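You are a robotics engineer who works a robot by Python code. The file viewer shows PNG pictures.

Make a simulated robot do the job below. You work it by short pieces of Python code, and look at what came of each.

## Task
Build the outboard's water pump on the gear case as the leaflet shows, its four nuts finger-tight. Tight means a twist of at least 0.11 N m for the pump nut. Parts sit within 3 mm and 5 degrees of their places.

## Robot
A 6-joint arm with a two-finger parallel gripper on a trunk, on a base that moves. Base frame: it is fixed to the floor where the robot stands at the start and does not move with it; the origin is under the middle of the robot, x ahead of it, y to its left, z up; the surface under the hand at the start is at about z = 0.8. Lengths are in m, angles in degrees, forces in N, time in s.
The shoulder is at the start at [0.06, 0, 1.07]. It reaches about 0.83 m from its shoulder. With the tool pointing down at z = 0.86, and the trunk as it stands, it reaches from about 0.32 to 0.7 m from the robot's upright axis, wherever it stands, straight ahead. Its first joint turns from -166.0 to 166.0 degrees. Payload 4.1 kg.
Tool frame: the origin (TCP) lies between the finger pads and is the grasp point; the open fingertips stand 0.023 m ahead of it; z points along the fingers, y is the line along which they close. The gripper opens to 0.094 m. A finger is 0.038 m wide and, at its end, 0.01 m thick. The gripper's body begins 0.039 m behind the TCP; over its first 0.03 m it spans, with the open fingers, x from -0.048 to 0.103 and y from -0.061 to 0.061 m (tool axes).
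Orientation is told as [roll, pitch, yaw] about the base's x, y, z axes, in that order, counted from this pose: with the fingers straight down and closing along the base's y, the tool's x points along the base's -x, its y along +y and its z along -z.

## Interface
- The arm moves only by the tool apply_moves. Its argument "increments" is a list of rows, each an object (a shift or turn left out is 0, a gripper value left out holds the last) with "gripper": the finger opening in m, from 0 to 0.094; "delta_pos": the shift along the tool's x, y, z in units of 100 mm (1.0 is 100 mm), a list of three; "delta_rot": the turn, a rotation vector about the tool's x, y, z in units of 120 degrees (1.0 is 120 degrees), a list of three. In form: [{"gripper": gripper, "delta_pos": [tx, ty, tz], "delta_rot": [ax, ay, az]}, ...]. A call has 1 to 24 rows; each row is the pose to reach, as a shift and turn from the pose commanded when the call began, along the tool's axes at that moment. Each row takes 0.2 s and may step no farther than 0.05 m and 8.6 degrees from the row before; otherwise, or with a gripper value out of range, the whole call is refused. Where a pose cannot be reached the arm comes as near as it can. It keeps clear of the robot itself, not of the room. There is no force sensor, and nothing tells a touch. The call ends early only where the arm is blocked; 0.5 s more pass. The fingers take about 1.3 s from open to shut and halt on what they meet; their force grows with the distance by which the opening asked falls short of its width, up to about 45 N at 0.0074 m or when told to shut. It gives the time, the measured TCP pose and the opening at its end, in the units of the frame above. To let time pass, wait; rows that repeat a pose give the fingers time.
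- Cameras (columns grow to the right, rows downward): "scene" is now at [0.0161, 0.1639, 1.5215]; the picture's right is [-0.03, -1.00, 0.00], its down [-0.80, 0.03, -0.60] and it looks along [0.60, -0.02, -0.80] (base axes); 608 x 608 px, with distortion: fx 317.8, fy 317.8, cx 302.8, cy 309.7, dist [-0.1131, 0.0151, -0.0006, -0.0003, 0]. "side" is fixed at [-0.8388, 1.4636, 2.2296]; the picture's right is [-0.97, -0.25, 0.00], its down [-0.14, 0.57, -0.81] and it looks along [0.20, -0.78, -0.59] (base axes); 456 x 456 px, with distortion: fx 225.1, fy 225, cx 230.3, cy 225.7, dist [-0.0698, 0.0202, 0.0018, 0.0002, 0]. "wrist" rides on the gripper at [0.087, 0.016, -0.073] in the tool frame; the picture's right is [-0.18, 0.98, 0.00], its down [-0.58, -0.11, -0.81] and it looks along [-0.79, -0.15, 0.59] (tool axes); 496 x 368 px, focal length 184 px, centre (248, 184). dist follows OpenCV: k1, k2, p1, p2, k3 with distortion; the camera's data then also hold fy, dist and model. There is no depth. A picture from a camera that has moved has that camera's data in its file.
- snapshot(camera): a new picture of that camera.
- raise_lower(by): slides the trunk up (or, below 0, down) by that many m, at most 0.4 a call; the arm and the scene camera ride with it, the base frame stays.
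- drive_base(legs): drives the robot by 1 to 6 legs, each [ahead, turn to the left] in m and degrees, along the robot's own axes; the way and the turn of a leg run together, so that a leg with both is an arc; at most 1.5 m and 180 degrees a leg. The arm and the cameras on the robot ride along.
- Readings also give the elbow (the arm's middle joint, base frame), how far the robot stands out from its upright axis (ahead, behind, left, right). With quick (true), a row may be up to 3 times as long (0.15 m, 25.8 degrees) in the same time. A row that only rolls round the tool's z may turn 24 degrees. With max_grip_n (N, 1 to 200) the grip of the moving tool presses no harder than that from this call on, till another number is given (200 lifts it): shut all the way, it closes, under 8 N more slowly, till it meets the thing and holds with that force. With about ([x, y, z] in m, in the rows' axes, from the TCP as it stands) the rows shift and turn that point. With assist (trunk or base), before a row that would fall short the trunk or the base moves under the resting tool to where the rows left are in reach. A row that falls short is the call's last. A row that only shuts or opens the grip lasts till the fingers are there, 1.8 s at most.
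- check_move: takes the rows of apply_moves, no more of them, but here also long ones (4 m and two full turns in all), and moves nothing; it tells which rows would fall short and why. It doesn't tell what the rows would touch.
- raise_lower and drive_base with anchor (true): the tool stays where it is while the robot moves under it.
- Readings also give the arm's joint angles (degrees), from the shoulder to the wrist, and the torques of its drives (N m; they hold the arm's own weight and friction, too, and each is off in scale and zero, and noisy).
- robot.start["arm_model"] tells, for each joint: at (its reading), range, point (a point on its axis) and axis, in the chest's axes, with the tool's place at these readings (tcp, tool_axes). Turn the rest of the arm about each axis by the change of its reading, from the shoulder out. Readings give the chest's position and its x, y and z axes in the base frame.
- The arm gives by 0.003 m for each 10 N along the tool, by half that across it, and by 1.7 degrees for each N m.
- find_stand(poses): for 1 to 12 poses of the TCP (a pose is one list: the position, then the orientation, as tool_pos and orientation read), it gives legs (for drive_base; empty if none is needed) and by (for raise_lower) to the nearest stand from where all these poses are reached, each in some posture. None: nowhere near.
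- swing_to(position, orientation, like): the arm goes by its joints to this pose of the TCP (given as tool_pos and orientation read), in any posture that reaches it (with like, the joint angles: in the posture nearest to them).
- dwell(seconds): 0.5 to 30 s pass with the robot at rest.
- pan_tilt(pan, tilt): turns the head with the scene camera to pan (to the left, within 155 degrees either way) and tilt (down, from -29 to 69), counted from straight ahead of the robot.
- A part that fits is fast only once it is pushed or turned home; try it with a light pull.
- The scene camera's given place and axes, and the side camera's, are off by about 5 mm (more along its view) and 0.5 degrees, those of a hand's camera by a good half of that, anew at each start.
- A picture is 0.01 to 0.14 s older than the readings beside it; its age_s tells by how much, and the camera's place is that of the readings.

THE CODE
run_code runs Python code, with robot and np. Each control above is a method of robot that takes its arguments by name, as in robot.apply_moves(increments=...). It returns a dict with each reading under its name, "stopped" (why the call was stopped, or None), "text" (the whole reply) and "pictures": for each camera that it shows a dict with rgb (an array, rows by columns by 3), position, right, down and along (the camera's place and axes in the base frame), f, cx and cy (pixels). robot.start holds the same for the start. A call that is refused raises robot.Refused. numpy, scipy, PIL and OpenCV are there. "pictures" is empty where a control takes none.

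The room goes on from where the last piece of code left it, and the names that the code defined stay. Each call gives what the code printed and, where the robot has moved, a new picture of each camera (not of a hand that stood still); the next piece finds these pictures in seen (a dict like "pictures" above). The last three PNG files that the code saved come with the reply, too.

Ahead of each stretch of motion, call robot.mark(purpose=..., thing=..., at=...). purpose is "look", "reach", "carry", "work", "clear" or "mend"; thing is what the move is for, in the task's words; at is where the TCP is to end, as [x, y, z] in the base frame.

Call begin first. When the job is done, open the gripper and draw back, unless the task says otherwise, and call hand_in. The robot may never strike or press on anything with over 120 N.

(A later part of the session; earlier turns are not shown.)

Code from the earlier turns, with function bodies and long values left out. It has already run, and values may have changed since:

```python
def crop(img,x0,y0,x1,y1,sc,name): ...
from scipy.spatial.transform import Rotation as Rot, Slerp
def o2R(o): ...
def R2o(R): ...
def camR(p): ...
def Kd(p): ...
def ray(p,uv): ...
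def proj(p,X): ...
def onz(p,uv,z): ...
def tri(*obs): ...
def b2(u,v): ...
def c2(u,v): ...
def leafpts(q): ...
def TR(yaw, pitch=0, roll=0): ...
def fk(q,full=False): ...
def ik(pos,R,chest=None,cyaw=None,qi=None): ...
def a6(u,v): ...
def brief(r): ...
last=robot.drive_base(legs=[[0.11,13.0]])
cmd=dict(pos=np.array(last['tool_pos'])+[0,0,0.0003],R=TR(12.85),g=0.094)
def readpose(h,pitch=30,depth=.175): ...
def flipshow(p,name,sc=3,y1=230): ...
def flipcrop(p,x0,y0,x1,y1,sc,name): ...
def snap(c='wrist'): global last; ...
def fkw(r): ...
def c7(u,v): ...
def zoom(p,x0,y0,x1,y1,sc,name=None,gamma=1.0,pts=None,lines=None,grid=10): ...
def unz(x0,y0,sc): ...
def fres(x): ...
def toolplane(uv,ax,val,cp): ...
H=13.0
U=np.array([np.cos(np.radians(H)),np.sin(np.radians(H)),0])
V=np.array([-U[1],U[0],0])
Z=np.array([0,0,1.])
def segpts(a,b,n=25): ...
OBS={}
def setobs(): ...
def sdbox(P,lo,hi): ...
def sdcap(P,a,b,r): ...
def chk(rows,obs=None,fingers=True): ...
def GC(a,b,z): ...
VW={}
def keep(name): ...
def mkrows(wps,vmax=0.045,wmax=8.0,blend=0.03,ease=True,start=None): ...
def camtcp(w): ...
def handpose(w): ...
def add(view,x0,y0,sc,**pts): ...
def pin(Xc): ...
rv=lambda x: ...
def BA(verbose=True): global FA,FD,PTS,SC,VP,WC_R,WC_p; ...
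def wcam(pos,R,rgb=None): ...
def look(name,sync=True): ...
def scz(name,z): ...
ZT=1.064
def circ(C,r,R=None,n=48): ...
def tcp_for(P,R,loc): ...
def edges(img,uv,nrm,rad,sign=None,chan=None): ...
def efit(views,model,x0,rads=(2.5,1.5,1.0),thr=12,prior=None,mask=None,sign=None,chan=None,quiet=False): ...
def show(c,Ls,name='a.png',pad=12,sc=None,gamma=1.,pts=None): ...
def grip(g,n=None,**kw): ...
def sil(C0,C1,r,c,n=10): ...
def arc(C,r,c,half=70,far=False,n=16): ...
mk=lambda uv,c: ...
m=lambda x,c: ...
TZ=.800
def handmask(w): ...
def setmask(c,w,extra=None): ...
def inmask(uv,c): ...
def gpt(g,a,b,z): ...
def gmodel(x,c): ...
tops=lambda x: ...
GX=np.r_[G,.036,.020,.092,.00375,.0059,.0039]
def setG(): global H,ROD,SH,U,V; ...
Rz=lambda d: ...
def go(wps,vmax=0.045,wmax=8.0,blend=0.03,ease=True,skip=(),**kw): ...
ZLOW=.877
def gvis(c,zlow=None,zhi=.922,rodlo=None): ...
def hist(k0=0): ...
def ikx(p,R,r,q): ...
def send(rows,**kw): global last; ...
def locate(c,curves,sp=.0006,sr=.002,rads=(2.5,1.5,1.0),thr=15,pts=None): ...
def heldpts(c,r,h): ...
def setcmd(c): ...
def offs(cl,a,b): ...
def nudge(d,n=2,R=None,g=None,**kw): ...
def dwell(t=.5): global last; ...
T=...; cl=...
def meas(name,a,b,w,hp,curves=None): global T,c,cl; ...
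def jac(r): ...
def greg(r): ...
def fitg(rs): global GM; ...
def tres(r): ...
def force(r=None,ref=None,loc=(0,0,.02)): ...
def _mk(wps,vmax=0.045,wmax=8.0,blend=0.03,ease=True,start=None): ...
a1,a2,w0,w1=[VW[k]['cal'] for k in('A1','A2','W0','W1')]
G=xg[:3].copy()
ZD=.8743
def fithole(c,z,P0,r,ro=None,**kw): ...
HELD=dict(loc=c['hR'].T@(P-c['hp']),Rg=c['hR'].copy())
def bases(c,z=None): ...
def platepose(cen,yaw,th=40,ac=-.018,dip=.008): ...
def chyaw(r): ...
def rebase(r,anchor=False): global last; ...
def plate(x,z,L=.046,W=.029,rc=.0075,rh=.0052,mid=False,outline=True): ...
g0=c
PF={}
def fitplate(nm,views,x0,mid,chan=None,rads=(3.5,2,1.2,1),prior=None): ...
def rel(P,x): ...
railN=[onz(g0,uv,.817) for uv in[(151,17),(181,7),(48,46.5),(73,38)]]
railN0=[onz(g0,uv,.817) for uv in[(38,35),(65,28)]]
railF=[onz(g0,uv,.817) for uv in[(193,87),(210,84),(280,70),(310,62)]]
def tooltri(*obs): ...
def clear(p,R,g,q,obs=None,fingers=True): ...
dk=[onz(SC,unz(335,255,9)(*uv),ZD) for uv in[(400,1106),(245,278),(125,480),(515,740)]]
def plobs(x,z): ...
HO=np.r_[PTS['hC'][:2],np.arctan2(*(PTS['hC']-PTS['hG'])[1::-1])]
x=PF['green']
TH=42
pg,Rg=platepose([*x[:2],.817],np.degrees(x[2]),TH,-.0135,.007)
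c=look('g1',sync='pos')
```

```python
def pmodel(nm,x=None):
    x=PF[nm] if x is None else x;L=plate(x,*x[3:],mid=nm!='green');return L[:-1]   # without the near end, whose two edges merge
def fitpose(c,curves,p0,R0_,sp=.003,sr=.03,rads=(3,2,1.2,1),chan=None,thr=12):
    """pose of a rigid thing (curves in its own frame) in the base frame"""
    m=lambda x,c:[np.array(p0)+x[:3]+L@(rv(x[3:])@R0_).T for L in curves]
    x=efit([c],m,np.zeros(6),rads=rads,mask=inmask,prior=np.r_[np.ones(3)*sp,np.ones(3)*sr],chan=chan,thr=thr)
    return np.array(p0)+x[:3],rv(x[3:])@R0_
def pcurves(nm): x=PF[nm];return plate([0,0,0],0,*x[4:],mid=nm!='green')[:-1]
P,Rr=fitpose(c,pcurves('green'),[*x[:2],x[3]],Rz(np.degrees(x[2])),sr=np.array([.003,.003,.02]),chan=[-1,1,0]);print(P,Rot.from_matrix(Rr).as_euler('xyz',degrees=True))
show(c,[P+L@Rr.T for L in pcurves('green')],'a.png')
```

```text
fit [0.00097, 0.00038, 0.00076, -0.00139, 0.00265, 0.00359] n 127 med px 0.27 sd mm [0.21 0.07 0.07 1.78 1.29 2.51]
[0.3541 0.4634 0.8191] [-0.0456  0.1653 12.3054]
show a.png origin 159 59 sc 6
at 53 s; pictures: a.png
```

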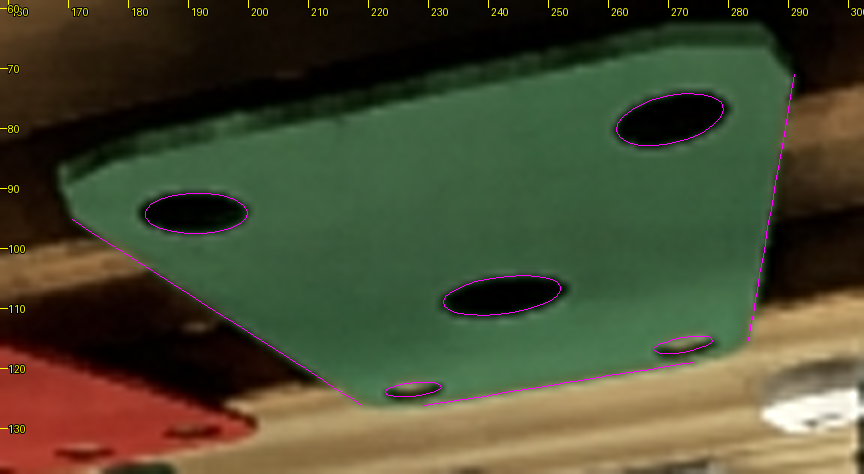

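```python
yw=np.degrees(np.arctan2(Rr[1,0],Rr[0,0]))
pg,Rg=platepose([P[0],P[1],P[2]-.0018],yw,TH,-.0133,.007)
go([(pg,Rg,.072)],vmax=.015,skip=('green',));force();grip(0,25);force();c=look('g2',sync=False);setmask(c,last['gripper_width'])
P2,Rr2=fitpose(c,pcurves('green'),P,Rr,sr=.03,chan=None);print(P2,Rot.from_matrix(Rr2).as_euler('xyz',degrees=True))
show(c,[P2+L@Rr2.T for L in pcurves('green')],'a.png',gamma=.7);
```

```text
rows 4 ik 0 q end [-58.3  22.1   0.  101.3 -53.1  45.8  93.8] max step 1.6 clear {'red': (0.0069, 'finger', 3), 'bench': (0.0103, 'hand', 3)}
t 54.4 cmd [0.3399 0.4603 0.8401] err mm [ 0.8 -0.   1.9] deg [-0.1  0.1 -0.4] w 0.0718 tau [-0.99, -15.79, 0.0, -7.31, -0.64, 0.05, 0.12] chest z 0.8511 stopped None
force U,V,Z [-0.5 -0.2 -0.5] tau res [ 0.07 -0.31 -0.05 -0.17 -0.03  0.01]
t 55.8 cmd [0.3399 0.4603 0.8401] err mm [0.7 0.3 1.7] deg [-0.1  0.1 -0.4] w 0.0574 tau [-1.33, -15.26, 0.03, -7.47, -0.61, 0.07, 0.18] chest z 0.8511 stopped None
force U,V,Z [ 0.  -0.3 -0.5] tau res [-0.27  0.24 -0.22 -0.14 -0.01  0.07]
look g2 true-cmd mm [-0.1  0.1  1.4] deg [-0.15  0.07 -0.44]
fit [-0.00078, -3e-05, 0.00064, 0.00925, -0.00728, -0.00536] n 95 med px 0.19 sd mm [0.45 0.12 0.06 2.93 1.26 2.56]
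[0.3533 0.4634 0.8198] [ 0.3846 -0.3542 11.9975]
show a.png origin 164 110 sc 6
at 56 s; pictures: scene, wrist, side, a.png
```

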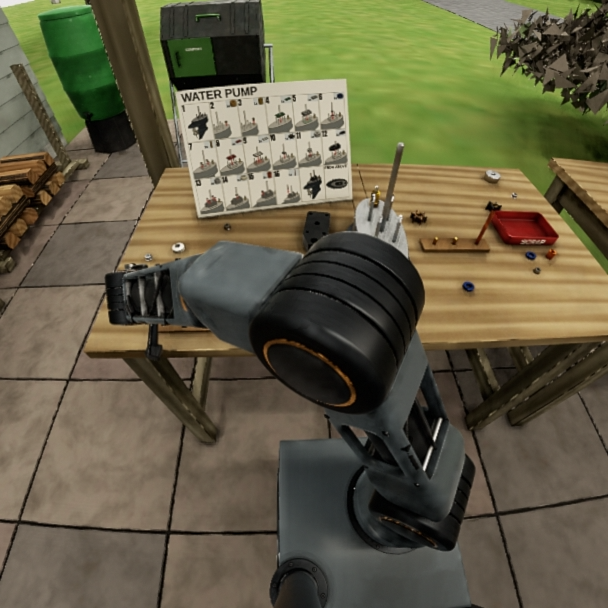

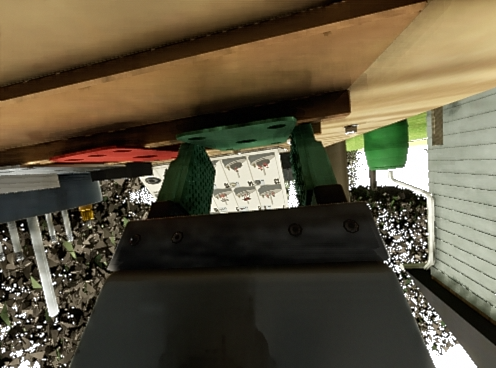

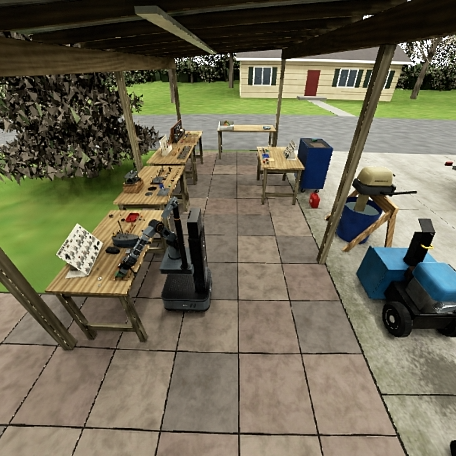

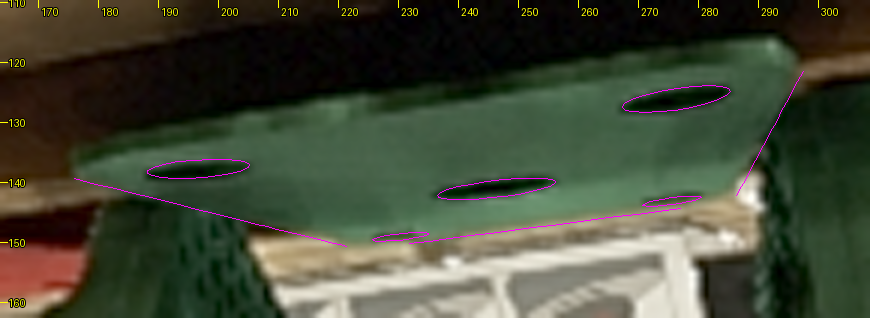

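```python
def sethold(c,P,Rr):
    global HELD
    HELD=dict(loc=c['hR'].T@(P-c['hp']),Rrel=c['hR'].T@Rr);print('held',HELD['loc'],Rot.from_matrix(HELD['Rrel']).as_euler('xyz',degrees=True).round(2))
def holdpose(P,yaw=None): 
    R=Rz(H if yaw is None else yaw)@HELD['Rrel'].T;return np.array(P)-R@HELD['loc'],R
sethold(c,np.array([.3536,.4634,.8197]),Rz(12.0));del OBS['green']
cmd['pos']=c['hp'].copy()
hov,Rp=holdpose(GC(0,0,ZT+.0018+.005))
robot.mark(purpose='carry',thing='green gasket',at=list(holdpose(GC(0,0,ZD+.016))[0]))
p0=cmd['pos'].copy()
go([(p0+.06*Z,None),(hov+.14*V-.05*U+.0*Z,Rp),(hov+.045*V-.01*U+.022*Z,Rp),(hov+.018*Z,Rp),(hov,Rp)])
c=look('g3',sync=False);force()
def heldcurves(c,curves): 
    P=c['hp']+c['hR']@HELD['loc'];Rr=c['hR']@HELD['Rrel'];return [P+L@Rr.T for L in curves]
zoom(c,140,0,340,215,5,'a.png',gamma=.7,lines=[proj(c,l) for l in heldcurves(c,pcurves('green'))+sil(GC(0,0,.95),GC(0,0,1.062),.0059,c)]);
```

```text
held [0.0041 0.0001 0.0257] [-179.74  -41.9   179.81]
rows 17 ik 0 q end [ 4.7 -1.4  0.  87.3  3.5 52.3 -5.4] max step 9.1 clear {'shaft': (0.0217, 'finger', 12), 'red': (0.017, 'finger', 0), 'bench': (0.0249, 'hand', 0)}
t 59.5 cmd [0.5525 0.0843 1.0927] err mm [-0.1  0.   0. ] deg [-0.2  0.4 -0.2] w 0.0575 tau [-1.44, -10.77, -0.21, -8.16, 0.0, -0.73, 0.15] chest z 0.8511 stopped None
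look g3 true-cmd mm [-0.7 -0.8 -0.2] deg [-0.19  0.26 -0.27]
force U,V,Z [-0.2 -0.3 -0.1] tau res [-0.38 -0.71  0.32 -0.07 -0.08  0.04]
at 60 s; pictures: scene, wrist, side, a.png
```

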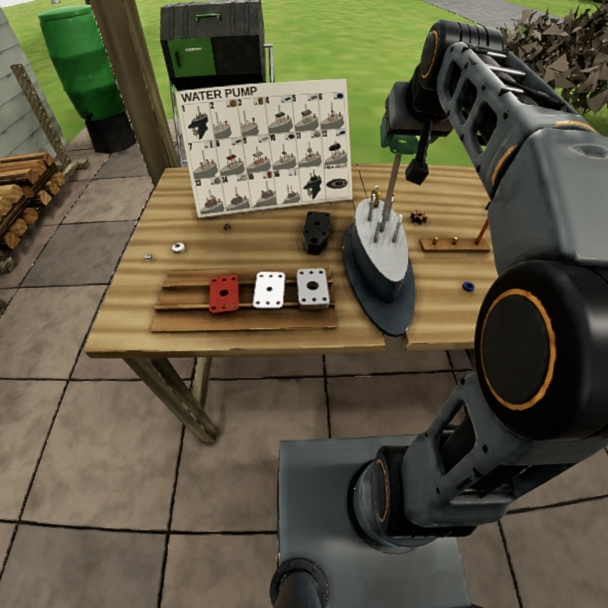

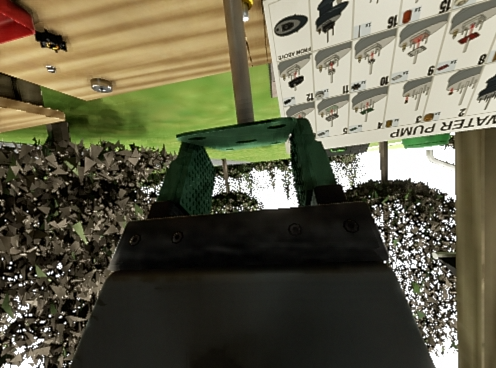

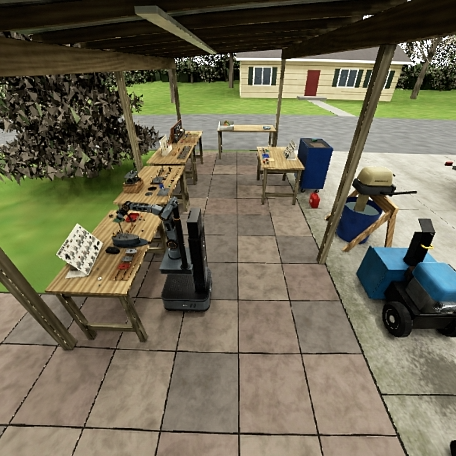

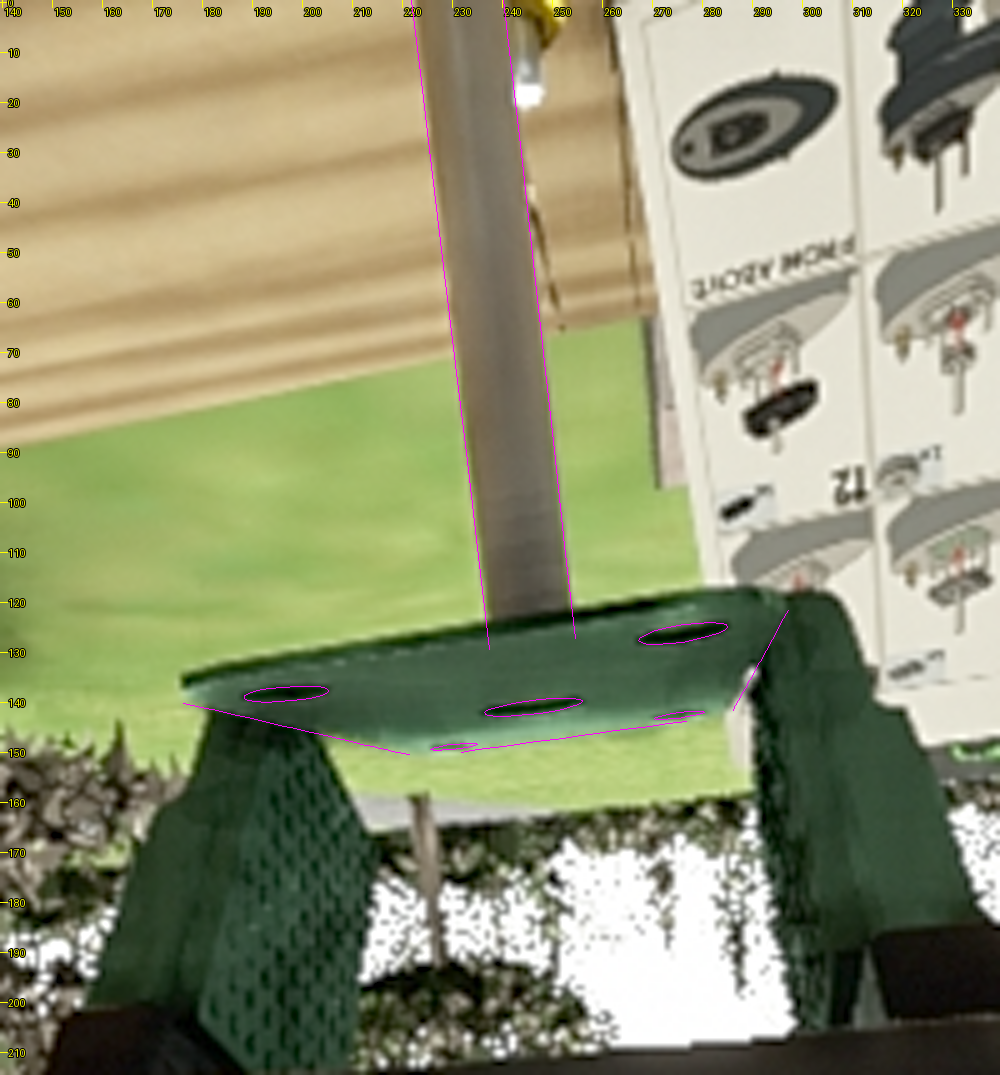

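```python
def topmeas(name,nm,rodpx=None,zhi=1.06,new=True,ext=None):
    global c,cl,T
    c=look(name,sync=False) if new else VW[name]['cal'];hc=heldcurves(c,pcurves(nm)) if ext is None else ext(c)
    setmask(c,last['gripper_width'],[np.vstack(hc+[l-.003*Z for l in hc]+([heldcurves(c,[np.array([[-.0475,j*.03,z] for j in(1,-1) for z in(0,-PTH[nm])])])[0]] if ext is None else []))])
    cl=locate(c,lambda c:sil(GC(0,0,.93),GC(0,0,zhi),GX[7],c,14),pts=[(GC(.092,0,.9244),rodpx)] if rodpx else None);T=offs(cl,0,0)
    if 'Rrel' in HELD: print('held rpy',(Rot.from_matrix(Rz(-H)@cl['hR']@HELD['Rrel']).as_euler('xyz',degrees=True)).round(2))
PTH=dict(green=.002,red=.002,wear=.0025,base=.016)
offs(c,0,0);topmeas('g3','green',(245.3,18.2),new=False)
```

```text
held point z 1.0705  off mm U -0.97 V -0.76
locate d mm [-0.03 -0.06 -0.1 ] deg [-0.11 -0.   -0.07] n 14 med px 0.12 sd [0.51 0.17 0.46]
held point z 1.0704  off mm U -1.03 V -0.87
held rpy [-0.24  0.32 -0.34]
at 60 s; pictures: none, as the robot has not moved
```

```python
def align(cl,P,yaw=None,gain=1.15,steps=((.7,.25),(1,.45),(1,.65),(1,.85),(1,1)),rot=True):
    """bring the held point from where cl sees it to P: sideways first, then down"""
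    T=cl['hp']+cl['hR']@HELD['loc'];d=np.array(P)-T;dz=d[2];d[2]=0;d*=gain
    dr=Rot.from_matrix(holdpose(P,yaw)[1]@cl['hR'].T).as_rotvec() if rot else np.zeros(3)
    cmd['pos']=cl['hp'].copy();R_=cmd['R'].copy();T0=cmd['pos']+R_@HELD['loc']
    return send([(T0+a*d+b*dz*Z-rv(a*dr)@R_@HELD['loc'],rv(a*dr)@R_,cmd['g']) for a,b in steps])
align(cl,GC(0,0,ZT-.006));force();topmeas('g4','green',zhi=1.04)
zoom(cl,160,95,320,175,8,'a.png',gamma=.7,lines=[proj(cl,l) for l in heldcurves(cl,pcurves('green'))+sil(GC(0,0,.95),GC(0,0,1.062),.0059,cl)]);
```

```text
t 60.8 cmd [0.5526 0.0844 1.0799] err mm [ 0.5  0.2 -2.8] deg [ 0.1  0.  -0.1] w 0.0575 tau [-1.25, -10.79, -0.1, -8.31, 0.05, -0.77, 0.13] chest z 0.8511 stopped None
force U,V,Z [-0.2 -0.1 -0.4] tau res [-0.19 -0.78  0.18 -0.04 -0.12  0.02]
look g4 true-cmd mm [ 1.3 -0.4 -2. ] deg [ 0.07  0.11 -0.13]
locate d mm [-0.18  0.11  0.  ] deg [-0.03  0.    0.  ] n 16 med px 0.17 sd [0.58 0.16 0.6 ]
held point z 1.0561  off mm U 1.26 V -0.19
held rpy [ 0.3  -0.22  0.21]
at 61 s; pictures: scene, wrist, side, a.png
```

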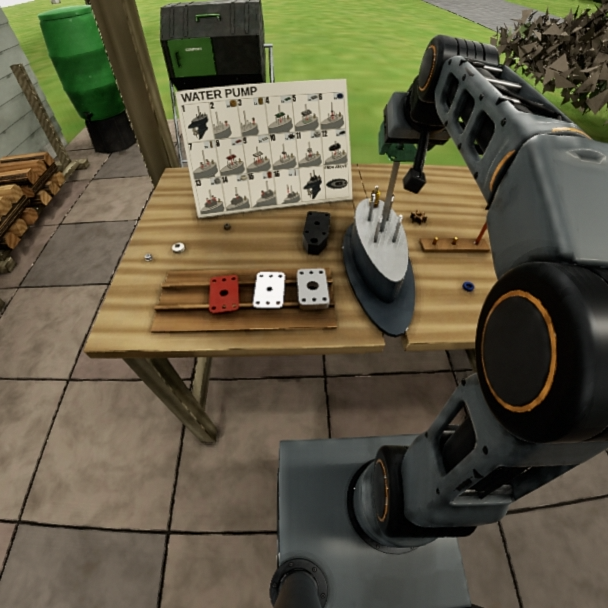

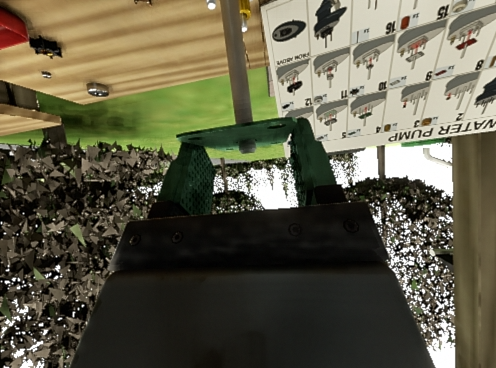

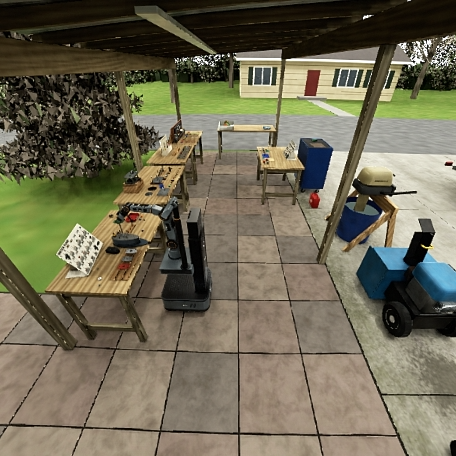

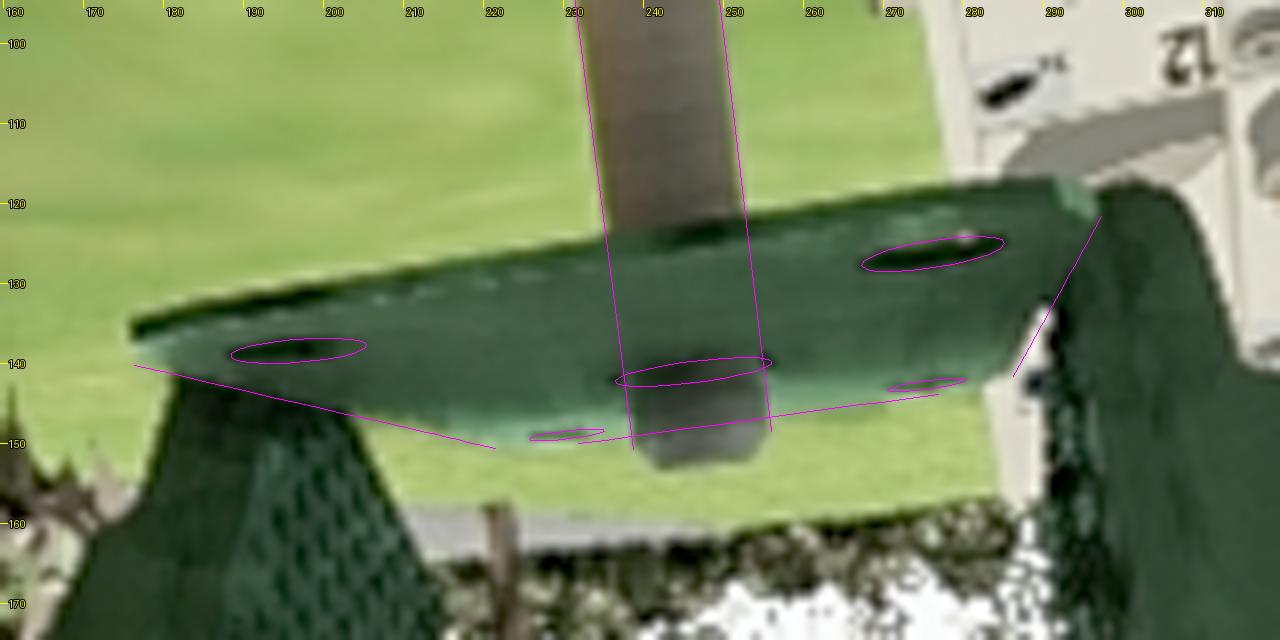

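```python
def slide(cl,z,d=(0,0,0),vmax=.022,skip=()):
    T=cl['hp']+cl['hR']@HELD['loc'];cmd['pos']=cl['hp'].copy()
    return go([(cmd['pos']+np.array(d)+(z-T[2])*Z,None)],vmax=vmax,skip=skip)
def studmeas(name,nm,zlow=None,ext=None,sides=True):
    global c,cl,T
    c=look(name,sync=False);hc=heldcurves(c,pcurves(nm)) if ext is None else ext(c)
    if ext is None: hc=heldcurves(c,[np.array([[i*.0475,j*.03,z] for i in(1,-1) for j in(1,-1) for z in(0,-PTH[nm])])])
    setmask(c,last['gripper_width'],[np.vstack(hc)])
    def cv(c):
        zl=zlow or ZLOW;L=[]
        for i in(1,-1):
            for j in(1,-1): L+=sil(GC(i*.036,j*.02,zl),GC(i*.036,j*.02,.922),GX[6],c,12)
        return L+sil(GC(0,0,zl),GC(0,0,1.06),GX[7],c,30)+bases(c,zl-.0027)
    cl=locate(c,cv);T=offs(cl,0,0);print('held rpy',(Rot.from_matrix(Rz(-H)@cl['hR']@HELD['Rrel']).as_euler('xyz',degrees=True)).round(2))
    return cv(cl)
slide(cl,.9465,-.0007*U);force();L=studmeas('g5','green')
zoom(cl,140,0,340,215,5,'a.png',gamma=.7,lines=[proj(cl,l) for l in heldcurves(cl,pcurves('green'))+L]);
```

```text
rows 9 ik 0 q end [  4.9  -1.3   0.  108.4   6.5  30.9  -9.1] max step 3.9 clear {'shaft': (0.0027, 'lug', 4), 'studs': (0.0143, 'finger', 8)}
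t 62.9 cmd [0.5531 0.084  0.9683] err mm [-0.5 -0.3  1.1] deg [ 0.1 -0.1 -0.1] w 0.0575 tau [-1.18, -10.12, -0.02, -8.18, 0.07, -0.75, 0.09] chest z 0.8511 stopped None
force U,V,Z [-0.5 -0.1 -0. ] tau res [-0.12 -0.23  0.07 -0.01 -0.1  -0.02]
look g5 true-cmd mm [-0.6 -0.5  1. ] deg [ 0.15 -0.03 -0.14]
locate d mm [-0.3  -0.32 -0.83] deg [-0.1   0.05 -0.05] n 114 med px 0.14 sd [0.21 0.09 0.18]
held point z 0.9467  off mm U -0.47 V -0.85
held rpy [ 0.28 -0.31  0.15]
at 63 s; pictures: scene, wrist, side, a.png
```

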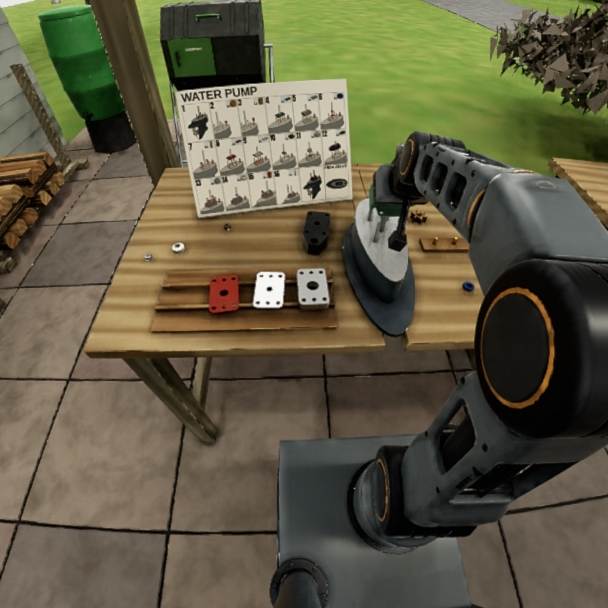

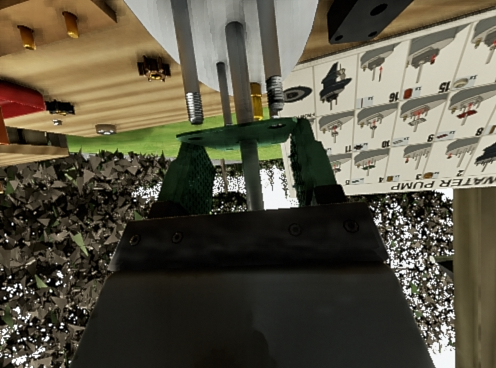

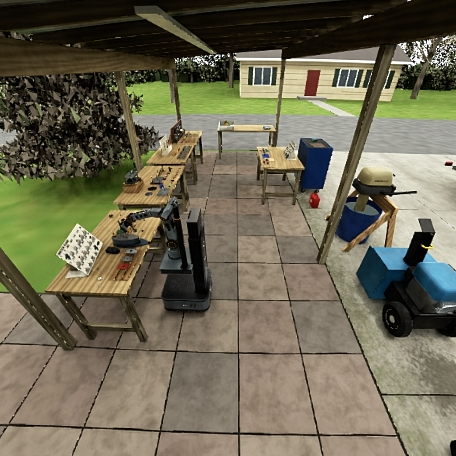

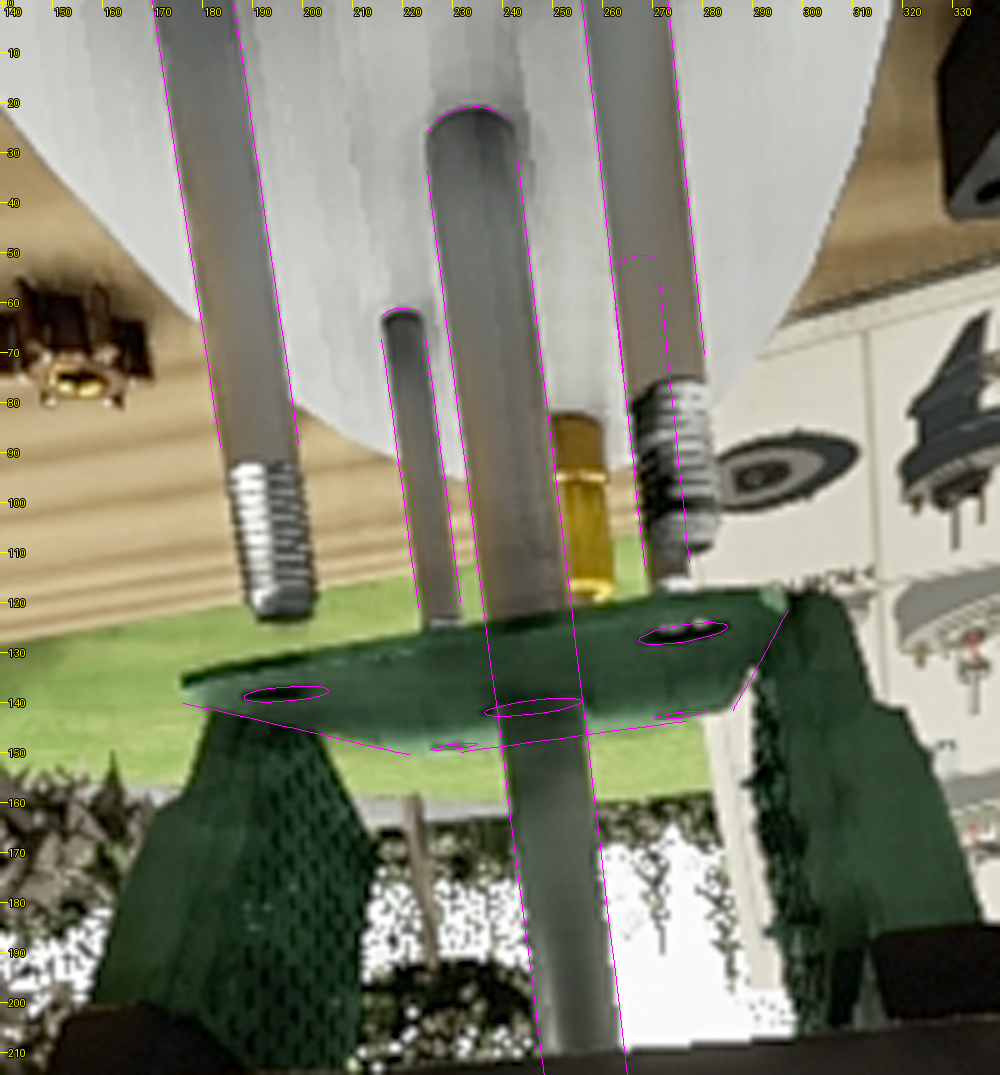

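```python
align(cl,GC(0,0,.934),gain=.9,rot=False);F=force()
if np.linalg.norm(F)<3:
    go([(cmd['pos']+(.8915-.934)*Z,None)],vmax=.014);force()
L=studmeas('g6','green')
zoom(cl,140,60,340,215,5,'a.png',gamma=.7,lines=[proj(cl,l) for l in heldcurves(cl,pcurves('green'))+L]);
```

```text
t 64.2 cmd [0.5524 0.084  0.9558] err mm [-0.3  2.7  1.2] deg [ 0.1 -0.1 -0. ] w 0.0575 tau [-0.57, -9.48, -0.14, -8.0, 0.13, -0.69, 0.06] chest z 0.851 stopped None
force U,V,Z [-0.8  0.8  0.8] tau res [ 0.49  0.44  0.19  0.05 -0.04 -0.05]
rows 8 ik 0 q end [  4.9   1.4   0.  115.1   9.1  21.6 -12. ] max step 1.8 clear {'shaft': (0.0035, 'lug', 0), 'studs': (0.0013, 'rail', 7), 'deck': (0.0092, 'finger', 7)}
t 65.9 cmd [0.5524 0.084  0.9133] err mm [0.7 1.1 2. ] deg [ 0.1  0.  -0.1] w 0.0575 tau [-1.4, -10.8, -0.09, -8.13, -0.03, -0.69, 0.12] chest z 0.8511 stopped None
force U,V,Z [ 0.3 -0.4 -0.8] tau res [-0.34 -0.47 -0.21 -0.11 -0.05  0.01]
look g6 true-cmd mm [0.4 1.1 2.1] deg [ 0.09  0.03 -0.13]
locate d mm [-0.69 -0.39  0.32] deg [-0.14 -0.02  0.03] n 52 med px 0.26 sd [0.36 0.08 0.2 ]
held point z 0.8939  off mm U -0.21 V 0.72
held rpy [ 0.19 -0.3   0.23]
at 66 s; pictures: scene, wrist, side, a.png
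```

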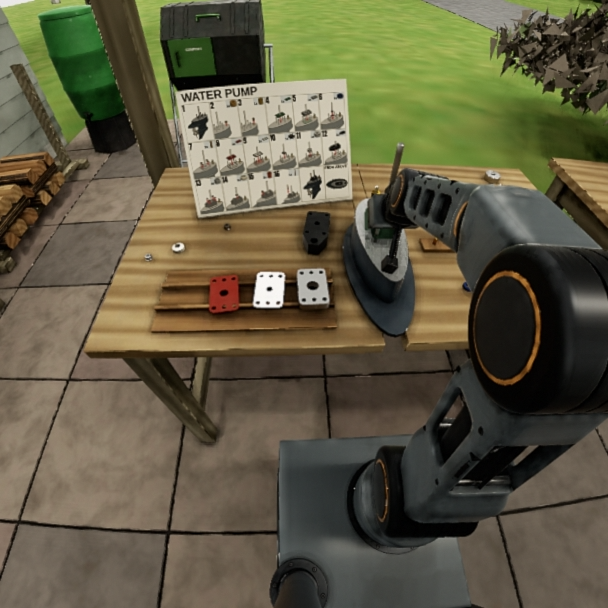

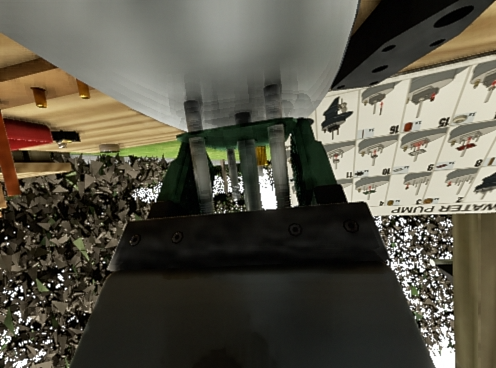

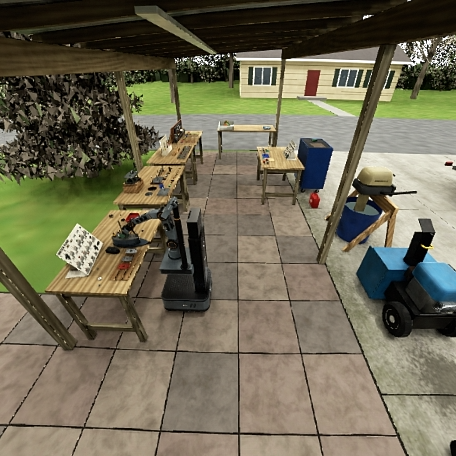

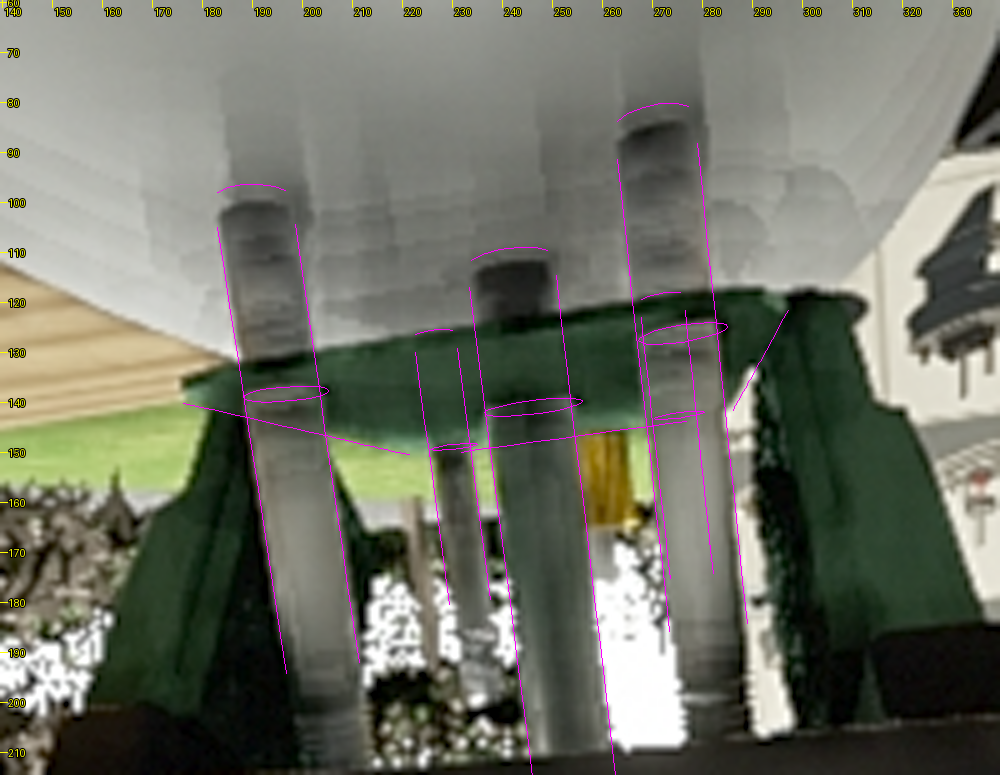

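```python
robot.mark(purpose='clear',thing='green gasket',at=list(cmd['pos']-.05*U+.055*Z))
cmd['pos']=cl['hp'].copy();grip(.074)
go([(cmd['pos']-.05*U+.05*Z,None,.074)],skip=('studs',));c=look('g7',sync='pos');setmask(c,.074)
cl=locate(c,lambda c:gvis(c,.88)[:-2])
zoom(cl,140,0,340,150,6,'a.png',gamma=.8,lines=[proj(cl,l) for l in plate(G,ZD+.002,*PF['green'][4:])])
x=PF['base'];TH=35
pg,Rg=platepose([*x[:2],x[3]-.016],np.degrees(x[2]),TH,-.028,-.0025);print(pg)
robot.mark(purpose='reach',thing='pump base',at=list(pg))
go([(cmd['pos']-.05*U+.06*V+.005*Z,TR(H,38),.076),(pg+.07*Z,Rg,.076),(pg+.026*Z,Rg,.076)]);c=look('b1',sync='pos');setmask(c,.076)
P,Rr=fitpose(c,pcurves('base'),[*x[:2],x[3]],Rz(np.degrees(x[2])),sr=np.array([.003,.003,.02]));print(P,Rot.from_matrix(Rr).as_euler('xyz',degrees=True))
show(c,[P+L@Rr.T for L in pcurves('base')],'b.png',pad=25);
```

```text
t 66.7 cmd [0.5521 0.0848 0.9157] err mm [ 1.   0.3 -0.6] deg [ 0.1  0.  -0.1] w 0.0741 tau [-1.12, -10.84, -0.05, -8.04, 0.07, -0.72, 0.1] chest z 0.8511 stopped None
rows 4 ik 0 q end [  5.5 -10.4   0.  118.1   7.4  30.4 -10.3] max step 5.6 clear {'shaft': (0.0155, 'lug', 0), 'deck': (0.0235, 'finger', 0)}
t 68.0 cmd [0.5033 0.0738 0.9657] err mm [-0.3  0.3 -1.9] deg [ 0.1 -0.1 -0.1] w 0.0741 tau [-0.42, -6.92, -0.01, -8.47, 0.18, -0.73, 0.06] chest z 0.8511 stopped None
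look g7 true-cmd mm [-0.6  0.3 -1.7] deg [ 0.07 -0.01 -0.09]
locate d mm [-0.56 -0.09 -0.  ] deg [-0.15  0.   -0.01] n 123 med px 0.23 sd [0.4  0.13 0.6 ]
[0.3926 0.2045 0.8493]
rows 10 ik 0 q end [-25.8 -12.2   0.  133.4 -29.1  29.5  46.4] max step 10.4 clear {'shaft': (0.0457, 'finger', 0), 'studs': (0.0178, 'finger', 0), 'deck': (0.0493, 'finger', 3), 'wear': (0.0294, 'finger', 9), 'base': (0.0151, 'finger', 9), 'bench': (0.0456, 'hand', 9)}
t 70.4 cmd [0.3926 0.2045 0.8753] err mm [ 1.4  1.1 -0. ] deg [-0.2  0.3 -0.1] w 0.0764 tau [-1.45, -6.25, 0.07, -7.39, -0.28, -0.42, 0.13] chest z 0.8511 stopped None
look b1 true-cmd mm [0.9 1.  0. ] deg [-0.2   0.32 -0.19]
fit [-0.00012, -0.00056, 0.00054, 0.00222, -0.00054, 0.00138] n 213 med px 0.11 sd mm [0.19 0.05 0.07 1.53 0.99 1.31]
[0.4173 0.2101 0.8336] [ 0.1155 -0.0611 14.1356]
show b.png origin 158 62 sc 5
at 70 s; pictures: scene, wrist, side, a.png, b.png
```

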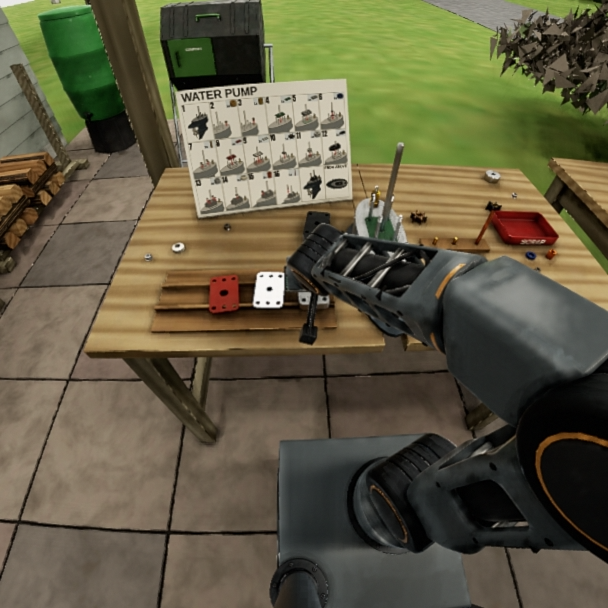

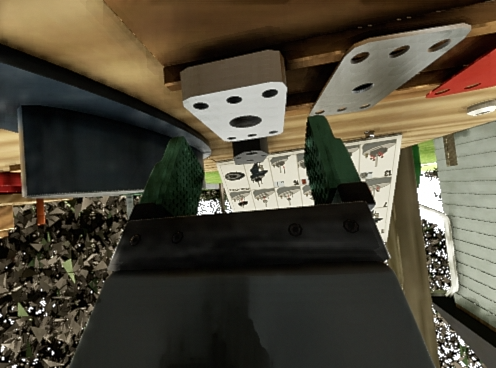

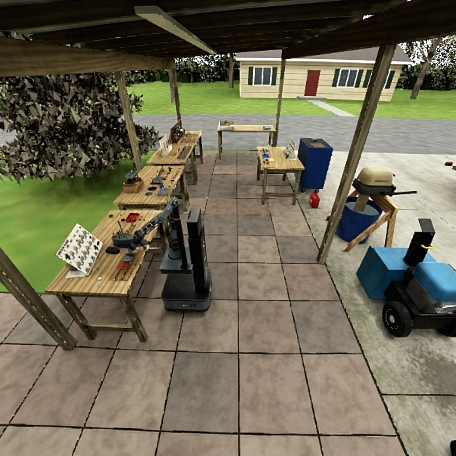

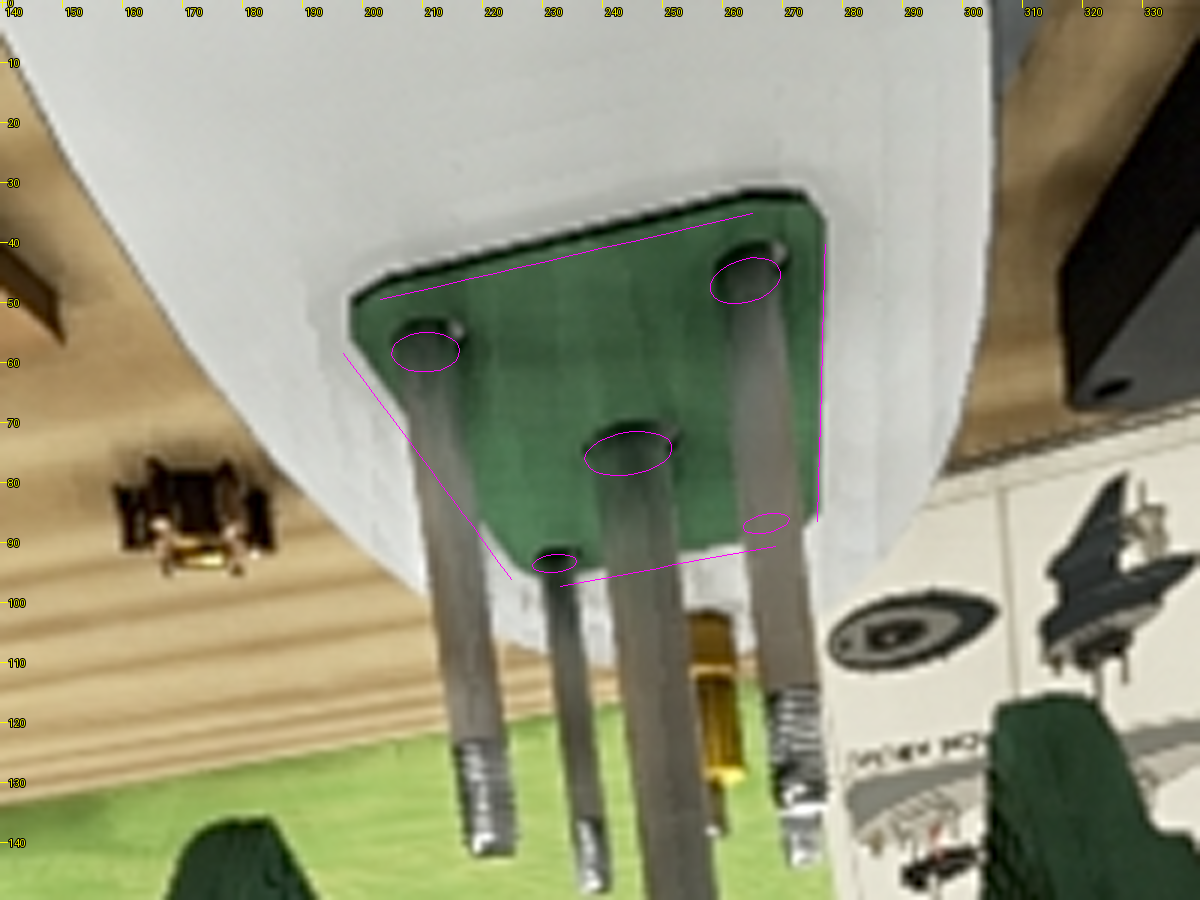

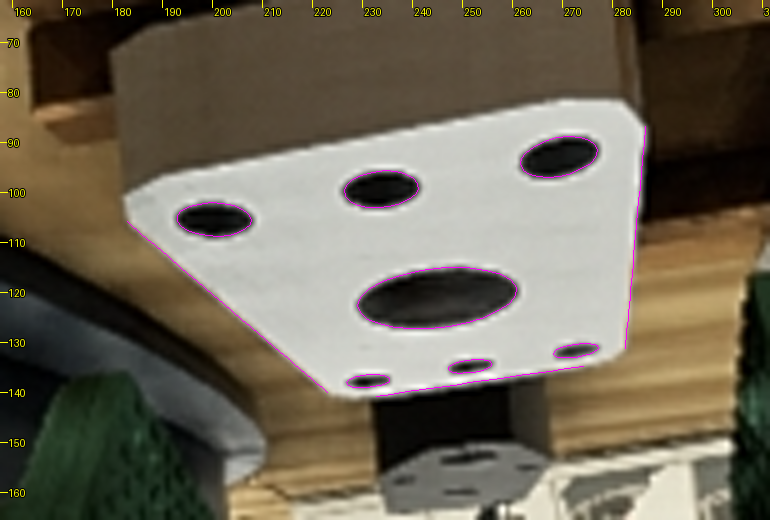

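```python
OBS['stack']=plobs(G,ZD+.002)
yw=np.degrees(np.arctan2(Rr[1,0],Rr[0,0]))
pg,Rg=platepose([P[0],P[1],P[2]-.016],yw,TH,-.028,-.0028)
go([(pg,Rg,.076)],vmax=.015,skip=('base',));force();grip(0,40);force();c=look('b2',sync=False);setmask(c,last['gripper_width'])
P2,Rr2=fitpose(c,pcurves('base'),P,Rr,sr=np.array([.004,.004,.03]));print(P2,Rot.from_matrix(Rr2).as_euler('xyz',degrees=True))
show(c,[P2+L@Rr2.T for L in pcurves('base')],'a.png')
assert .055<last['gripper_width']<.061
sethold(c,P2,Rr2);del OBS['base'];cmd['pos']=c['hp'].copy()
hov,Rp=holdpose(GC(0,0,ZT+.016+.005))
robot.mark(purpose='carry',thing='pump base',at=list(holdpose(GC(0,0,ZD+.018))[0]))
p0=cmd['pos'].copy()
go([(p0+.08*Z,None),(hov+.07*V-.09*U-.02*Z,Rp),(hov+.02*V-.025*U+.02*Z,Rp),(hov+.016*Z,Rp),(hov,Rp)])
force();topmeas('b3','base',zhi=1.04)
zoom(cl,140,0,340,215,5,'b.png',gamma=.7,lines=[proj(cl,l) for l in heldcurves(cl,pcurves('base'))+sil(GC(0,0,.95),GC(0,0,1.062),.0059,cl)]);
```

```text
rows 4 ik 0 q end [-25.7  -9.8   0.  136.  -34.   25.1  51.8] max step 2.5 clear {'wear': (0.0123, 'finger', 3), 'bench': (0.0204, 'hand', 3)}
t 71.5 cmd [0.3925 0.2039 0.8502] err mm [ 1.2 -1.  -0.8] deg [-0.2  0.3 -0.2] w 0.0764 tau [-1.36, -6.25, -0.12, -6.87, -0.3, -0.43, 0.12] chest z 0.8511 stopped None
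force U,V,Z [-0.6 -0.6  1. ] tau res [-0.3   0.15  0.41 -0.13 -0.1   0.01]
t 72.7 cmd [0.3925 0.2039 0.8502] err mm [ 1.  -0.7 -1.1] deg [-0.2  0.3 -0.2] w 0.0578 tau [-1.14, -6.35, 0.18, -7.18, -0.1, -0.33, 0.03] chest z 0.8511 stopped None
force U,V,Z [ 0.3 -0.2  0.2] tau res [-0.08  0.05  0.1   0.07  0.01 -0.08]
look b2 true-cmd mm [ 0.1 -1.1 -0.5] deg [-0.1   0.28 -0.27]
fit [0.0022, -0.00096, -8e-05, 0.0005, -0.00096, -0.01121] n 148 med px 0.19 sd mm [0.46 0.09 0.09 1.76 1.41 2.24]
[0.4195 0.2092 0.8336] [ 0.13   -0.1216 13.4934]
show a.png origin 180 125 sc 7
held [-0.0135 -0.0002  0.029 ] [ 179.9   -34.59 -179.54]
rows 13 ik 0 q end [ 4.7  0.3  0.  81.5  2.9 63.7 -5.4] max step 9.4 clear {'shaft': (0.0316, 'finger', 12), 'wear': (0.0268, 'finger', 0), 'bench': (0.0331, 'hand', 0)}
t 75.6 cmd [0.5393 0.0814 1.1012] err mm [ 1.2  0.8 -1.3] deg [-0.1  0.2 -0.1] w 0.0578 tau [-1.02, -12.02, 0.0, -8.71, 0.09, -0.88, 0.12] chest z 0.8511 stopped None
force U,V,Z [-0.5  0.1 -1.8] tau res [ 0.04 -1.51 -0.37  0.02 -0.32  0.01]
look b3 true-cmd mm [ 0.4  0.9 -0.4] deg [-0.14  0.19 -0.04]
locate d mm [-0.07 -0.33 -0.  ] deg [-0.06  0.   -0.01] n 17 med px 0.12 sd [0.59 0.21 0.6 ]
held point z 1.0845  off mm U 0.38 V 0.42
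held rpy [-0.16  0.23 -0.05]
at 76 s; pictures: scene, wrist, side, a.png, b.png
```

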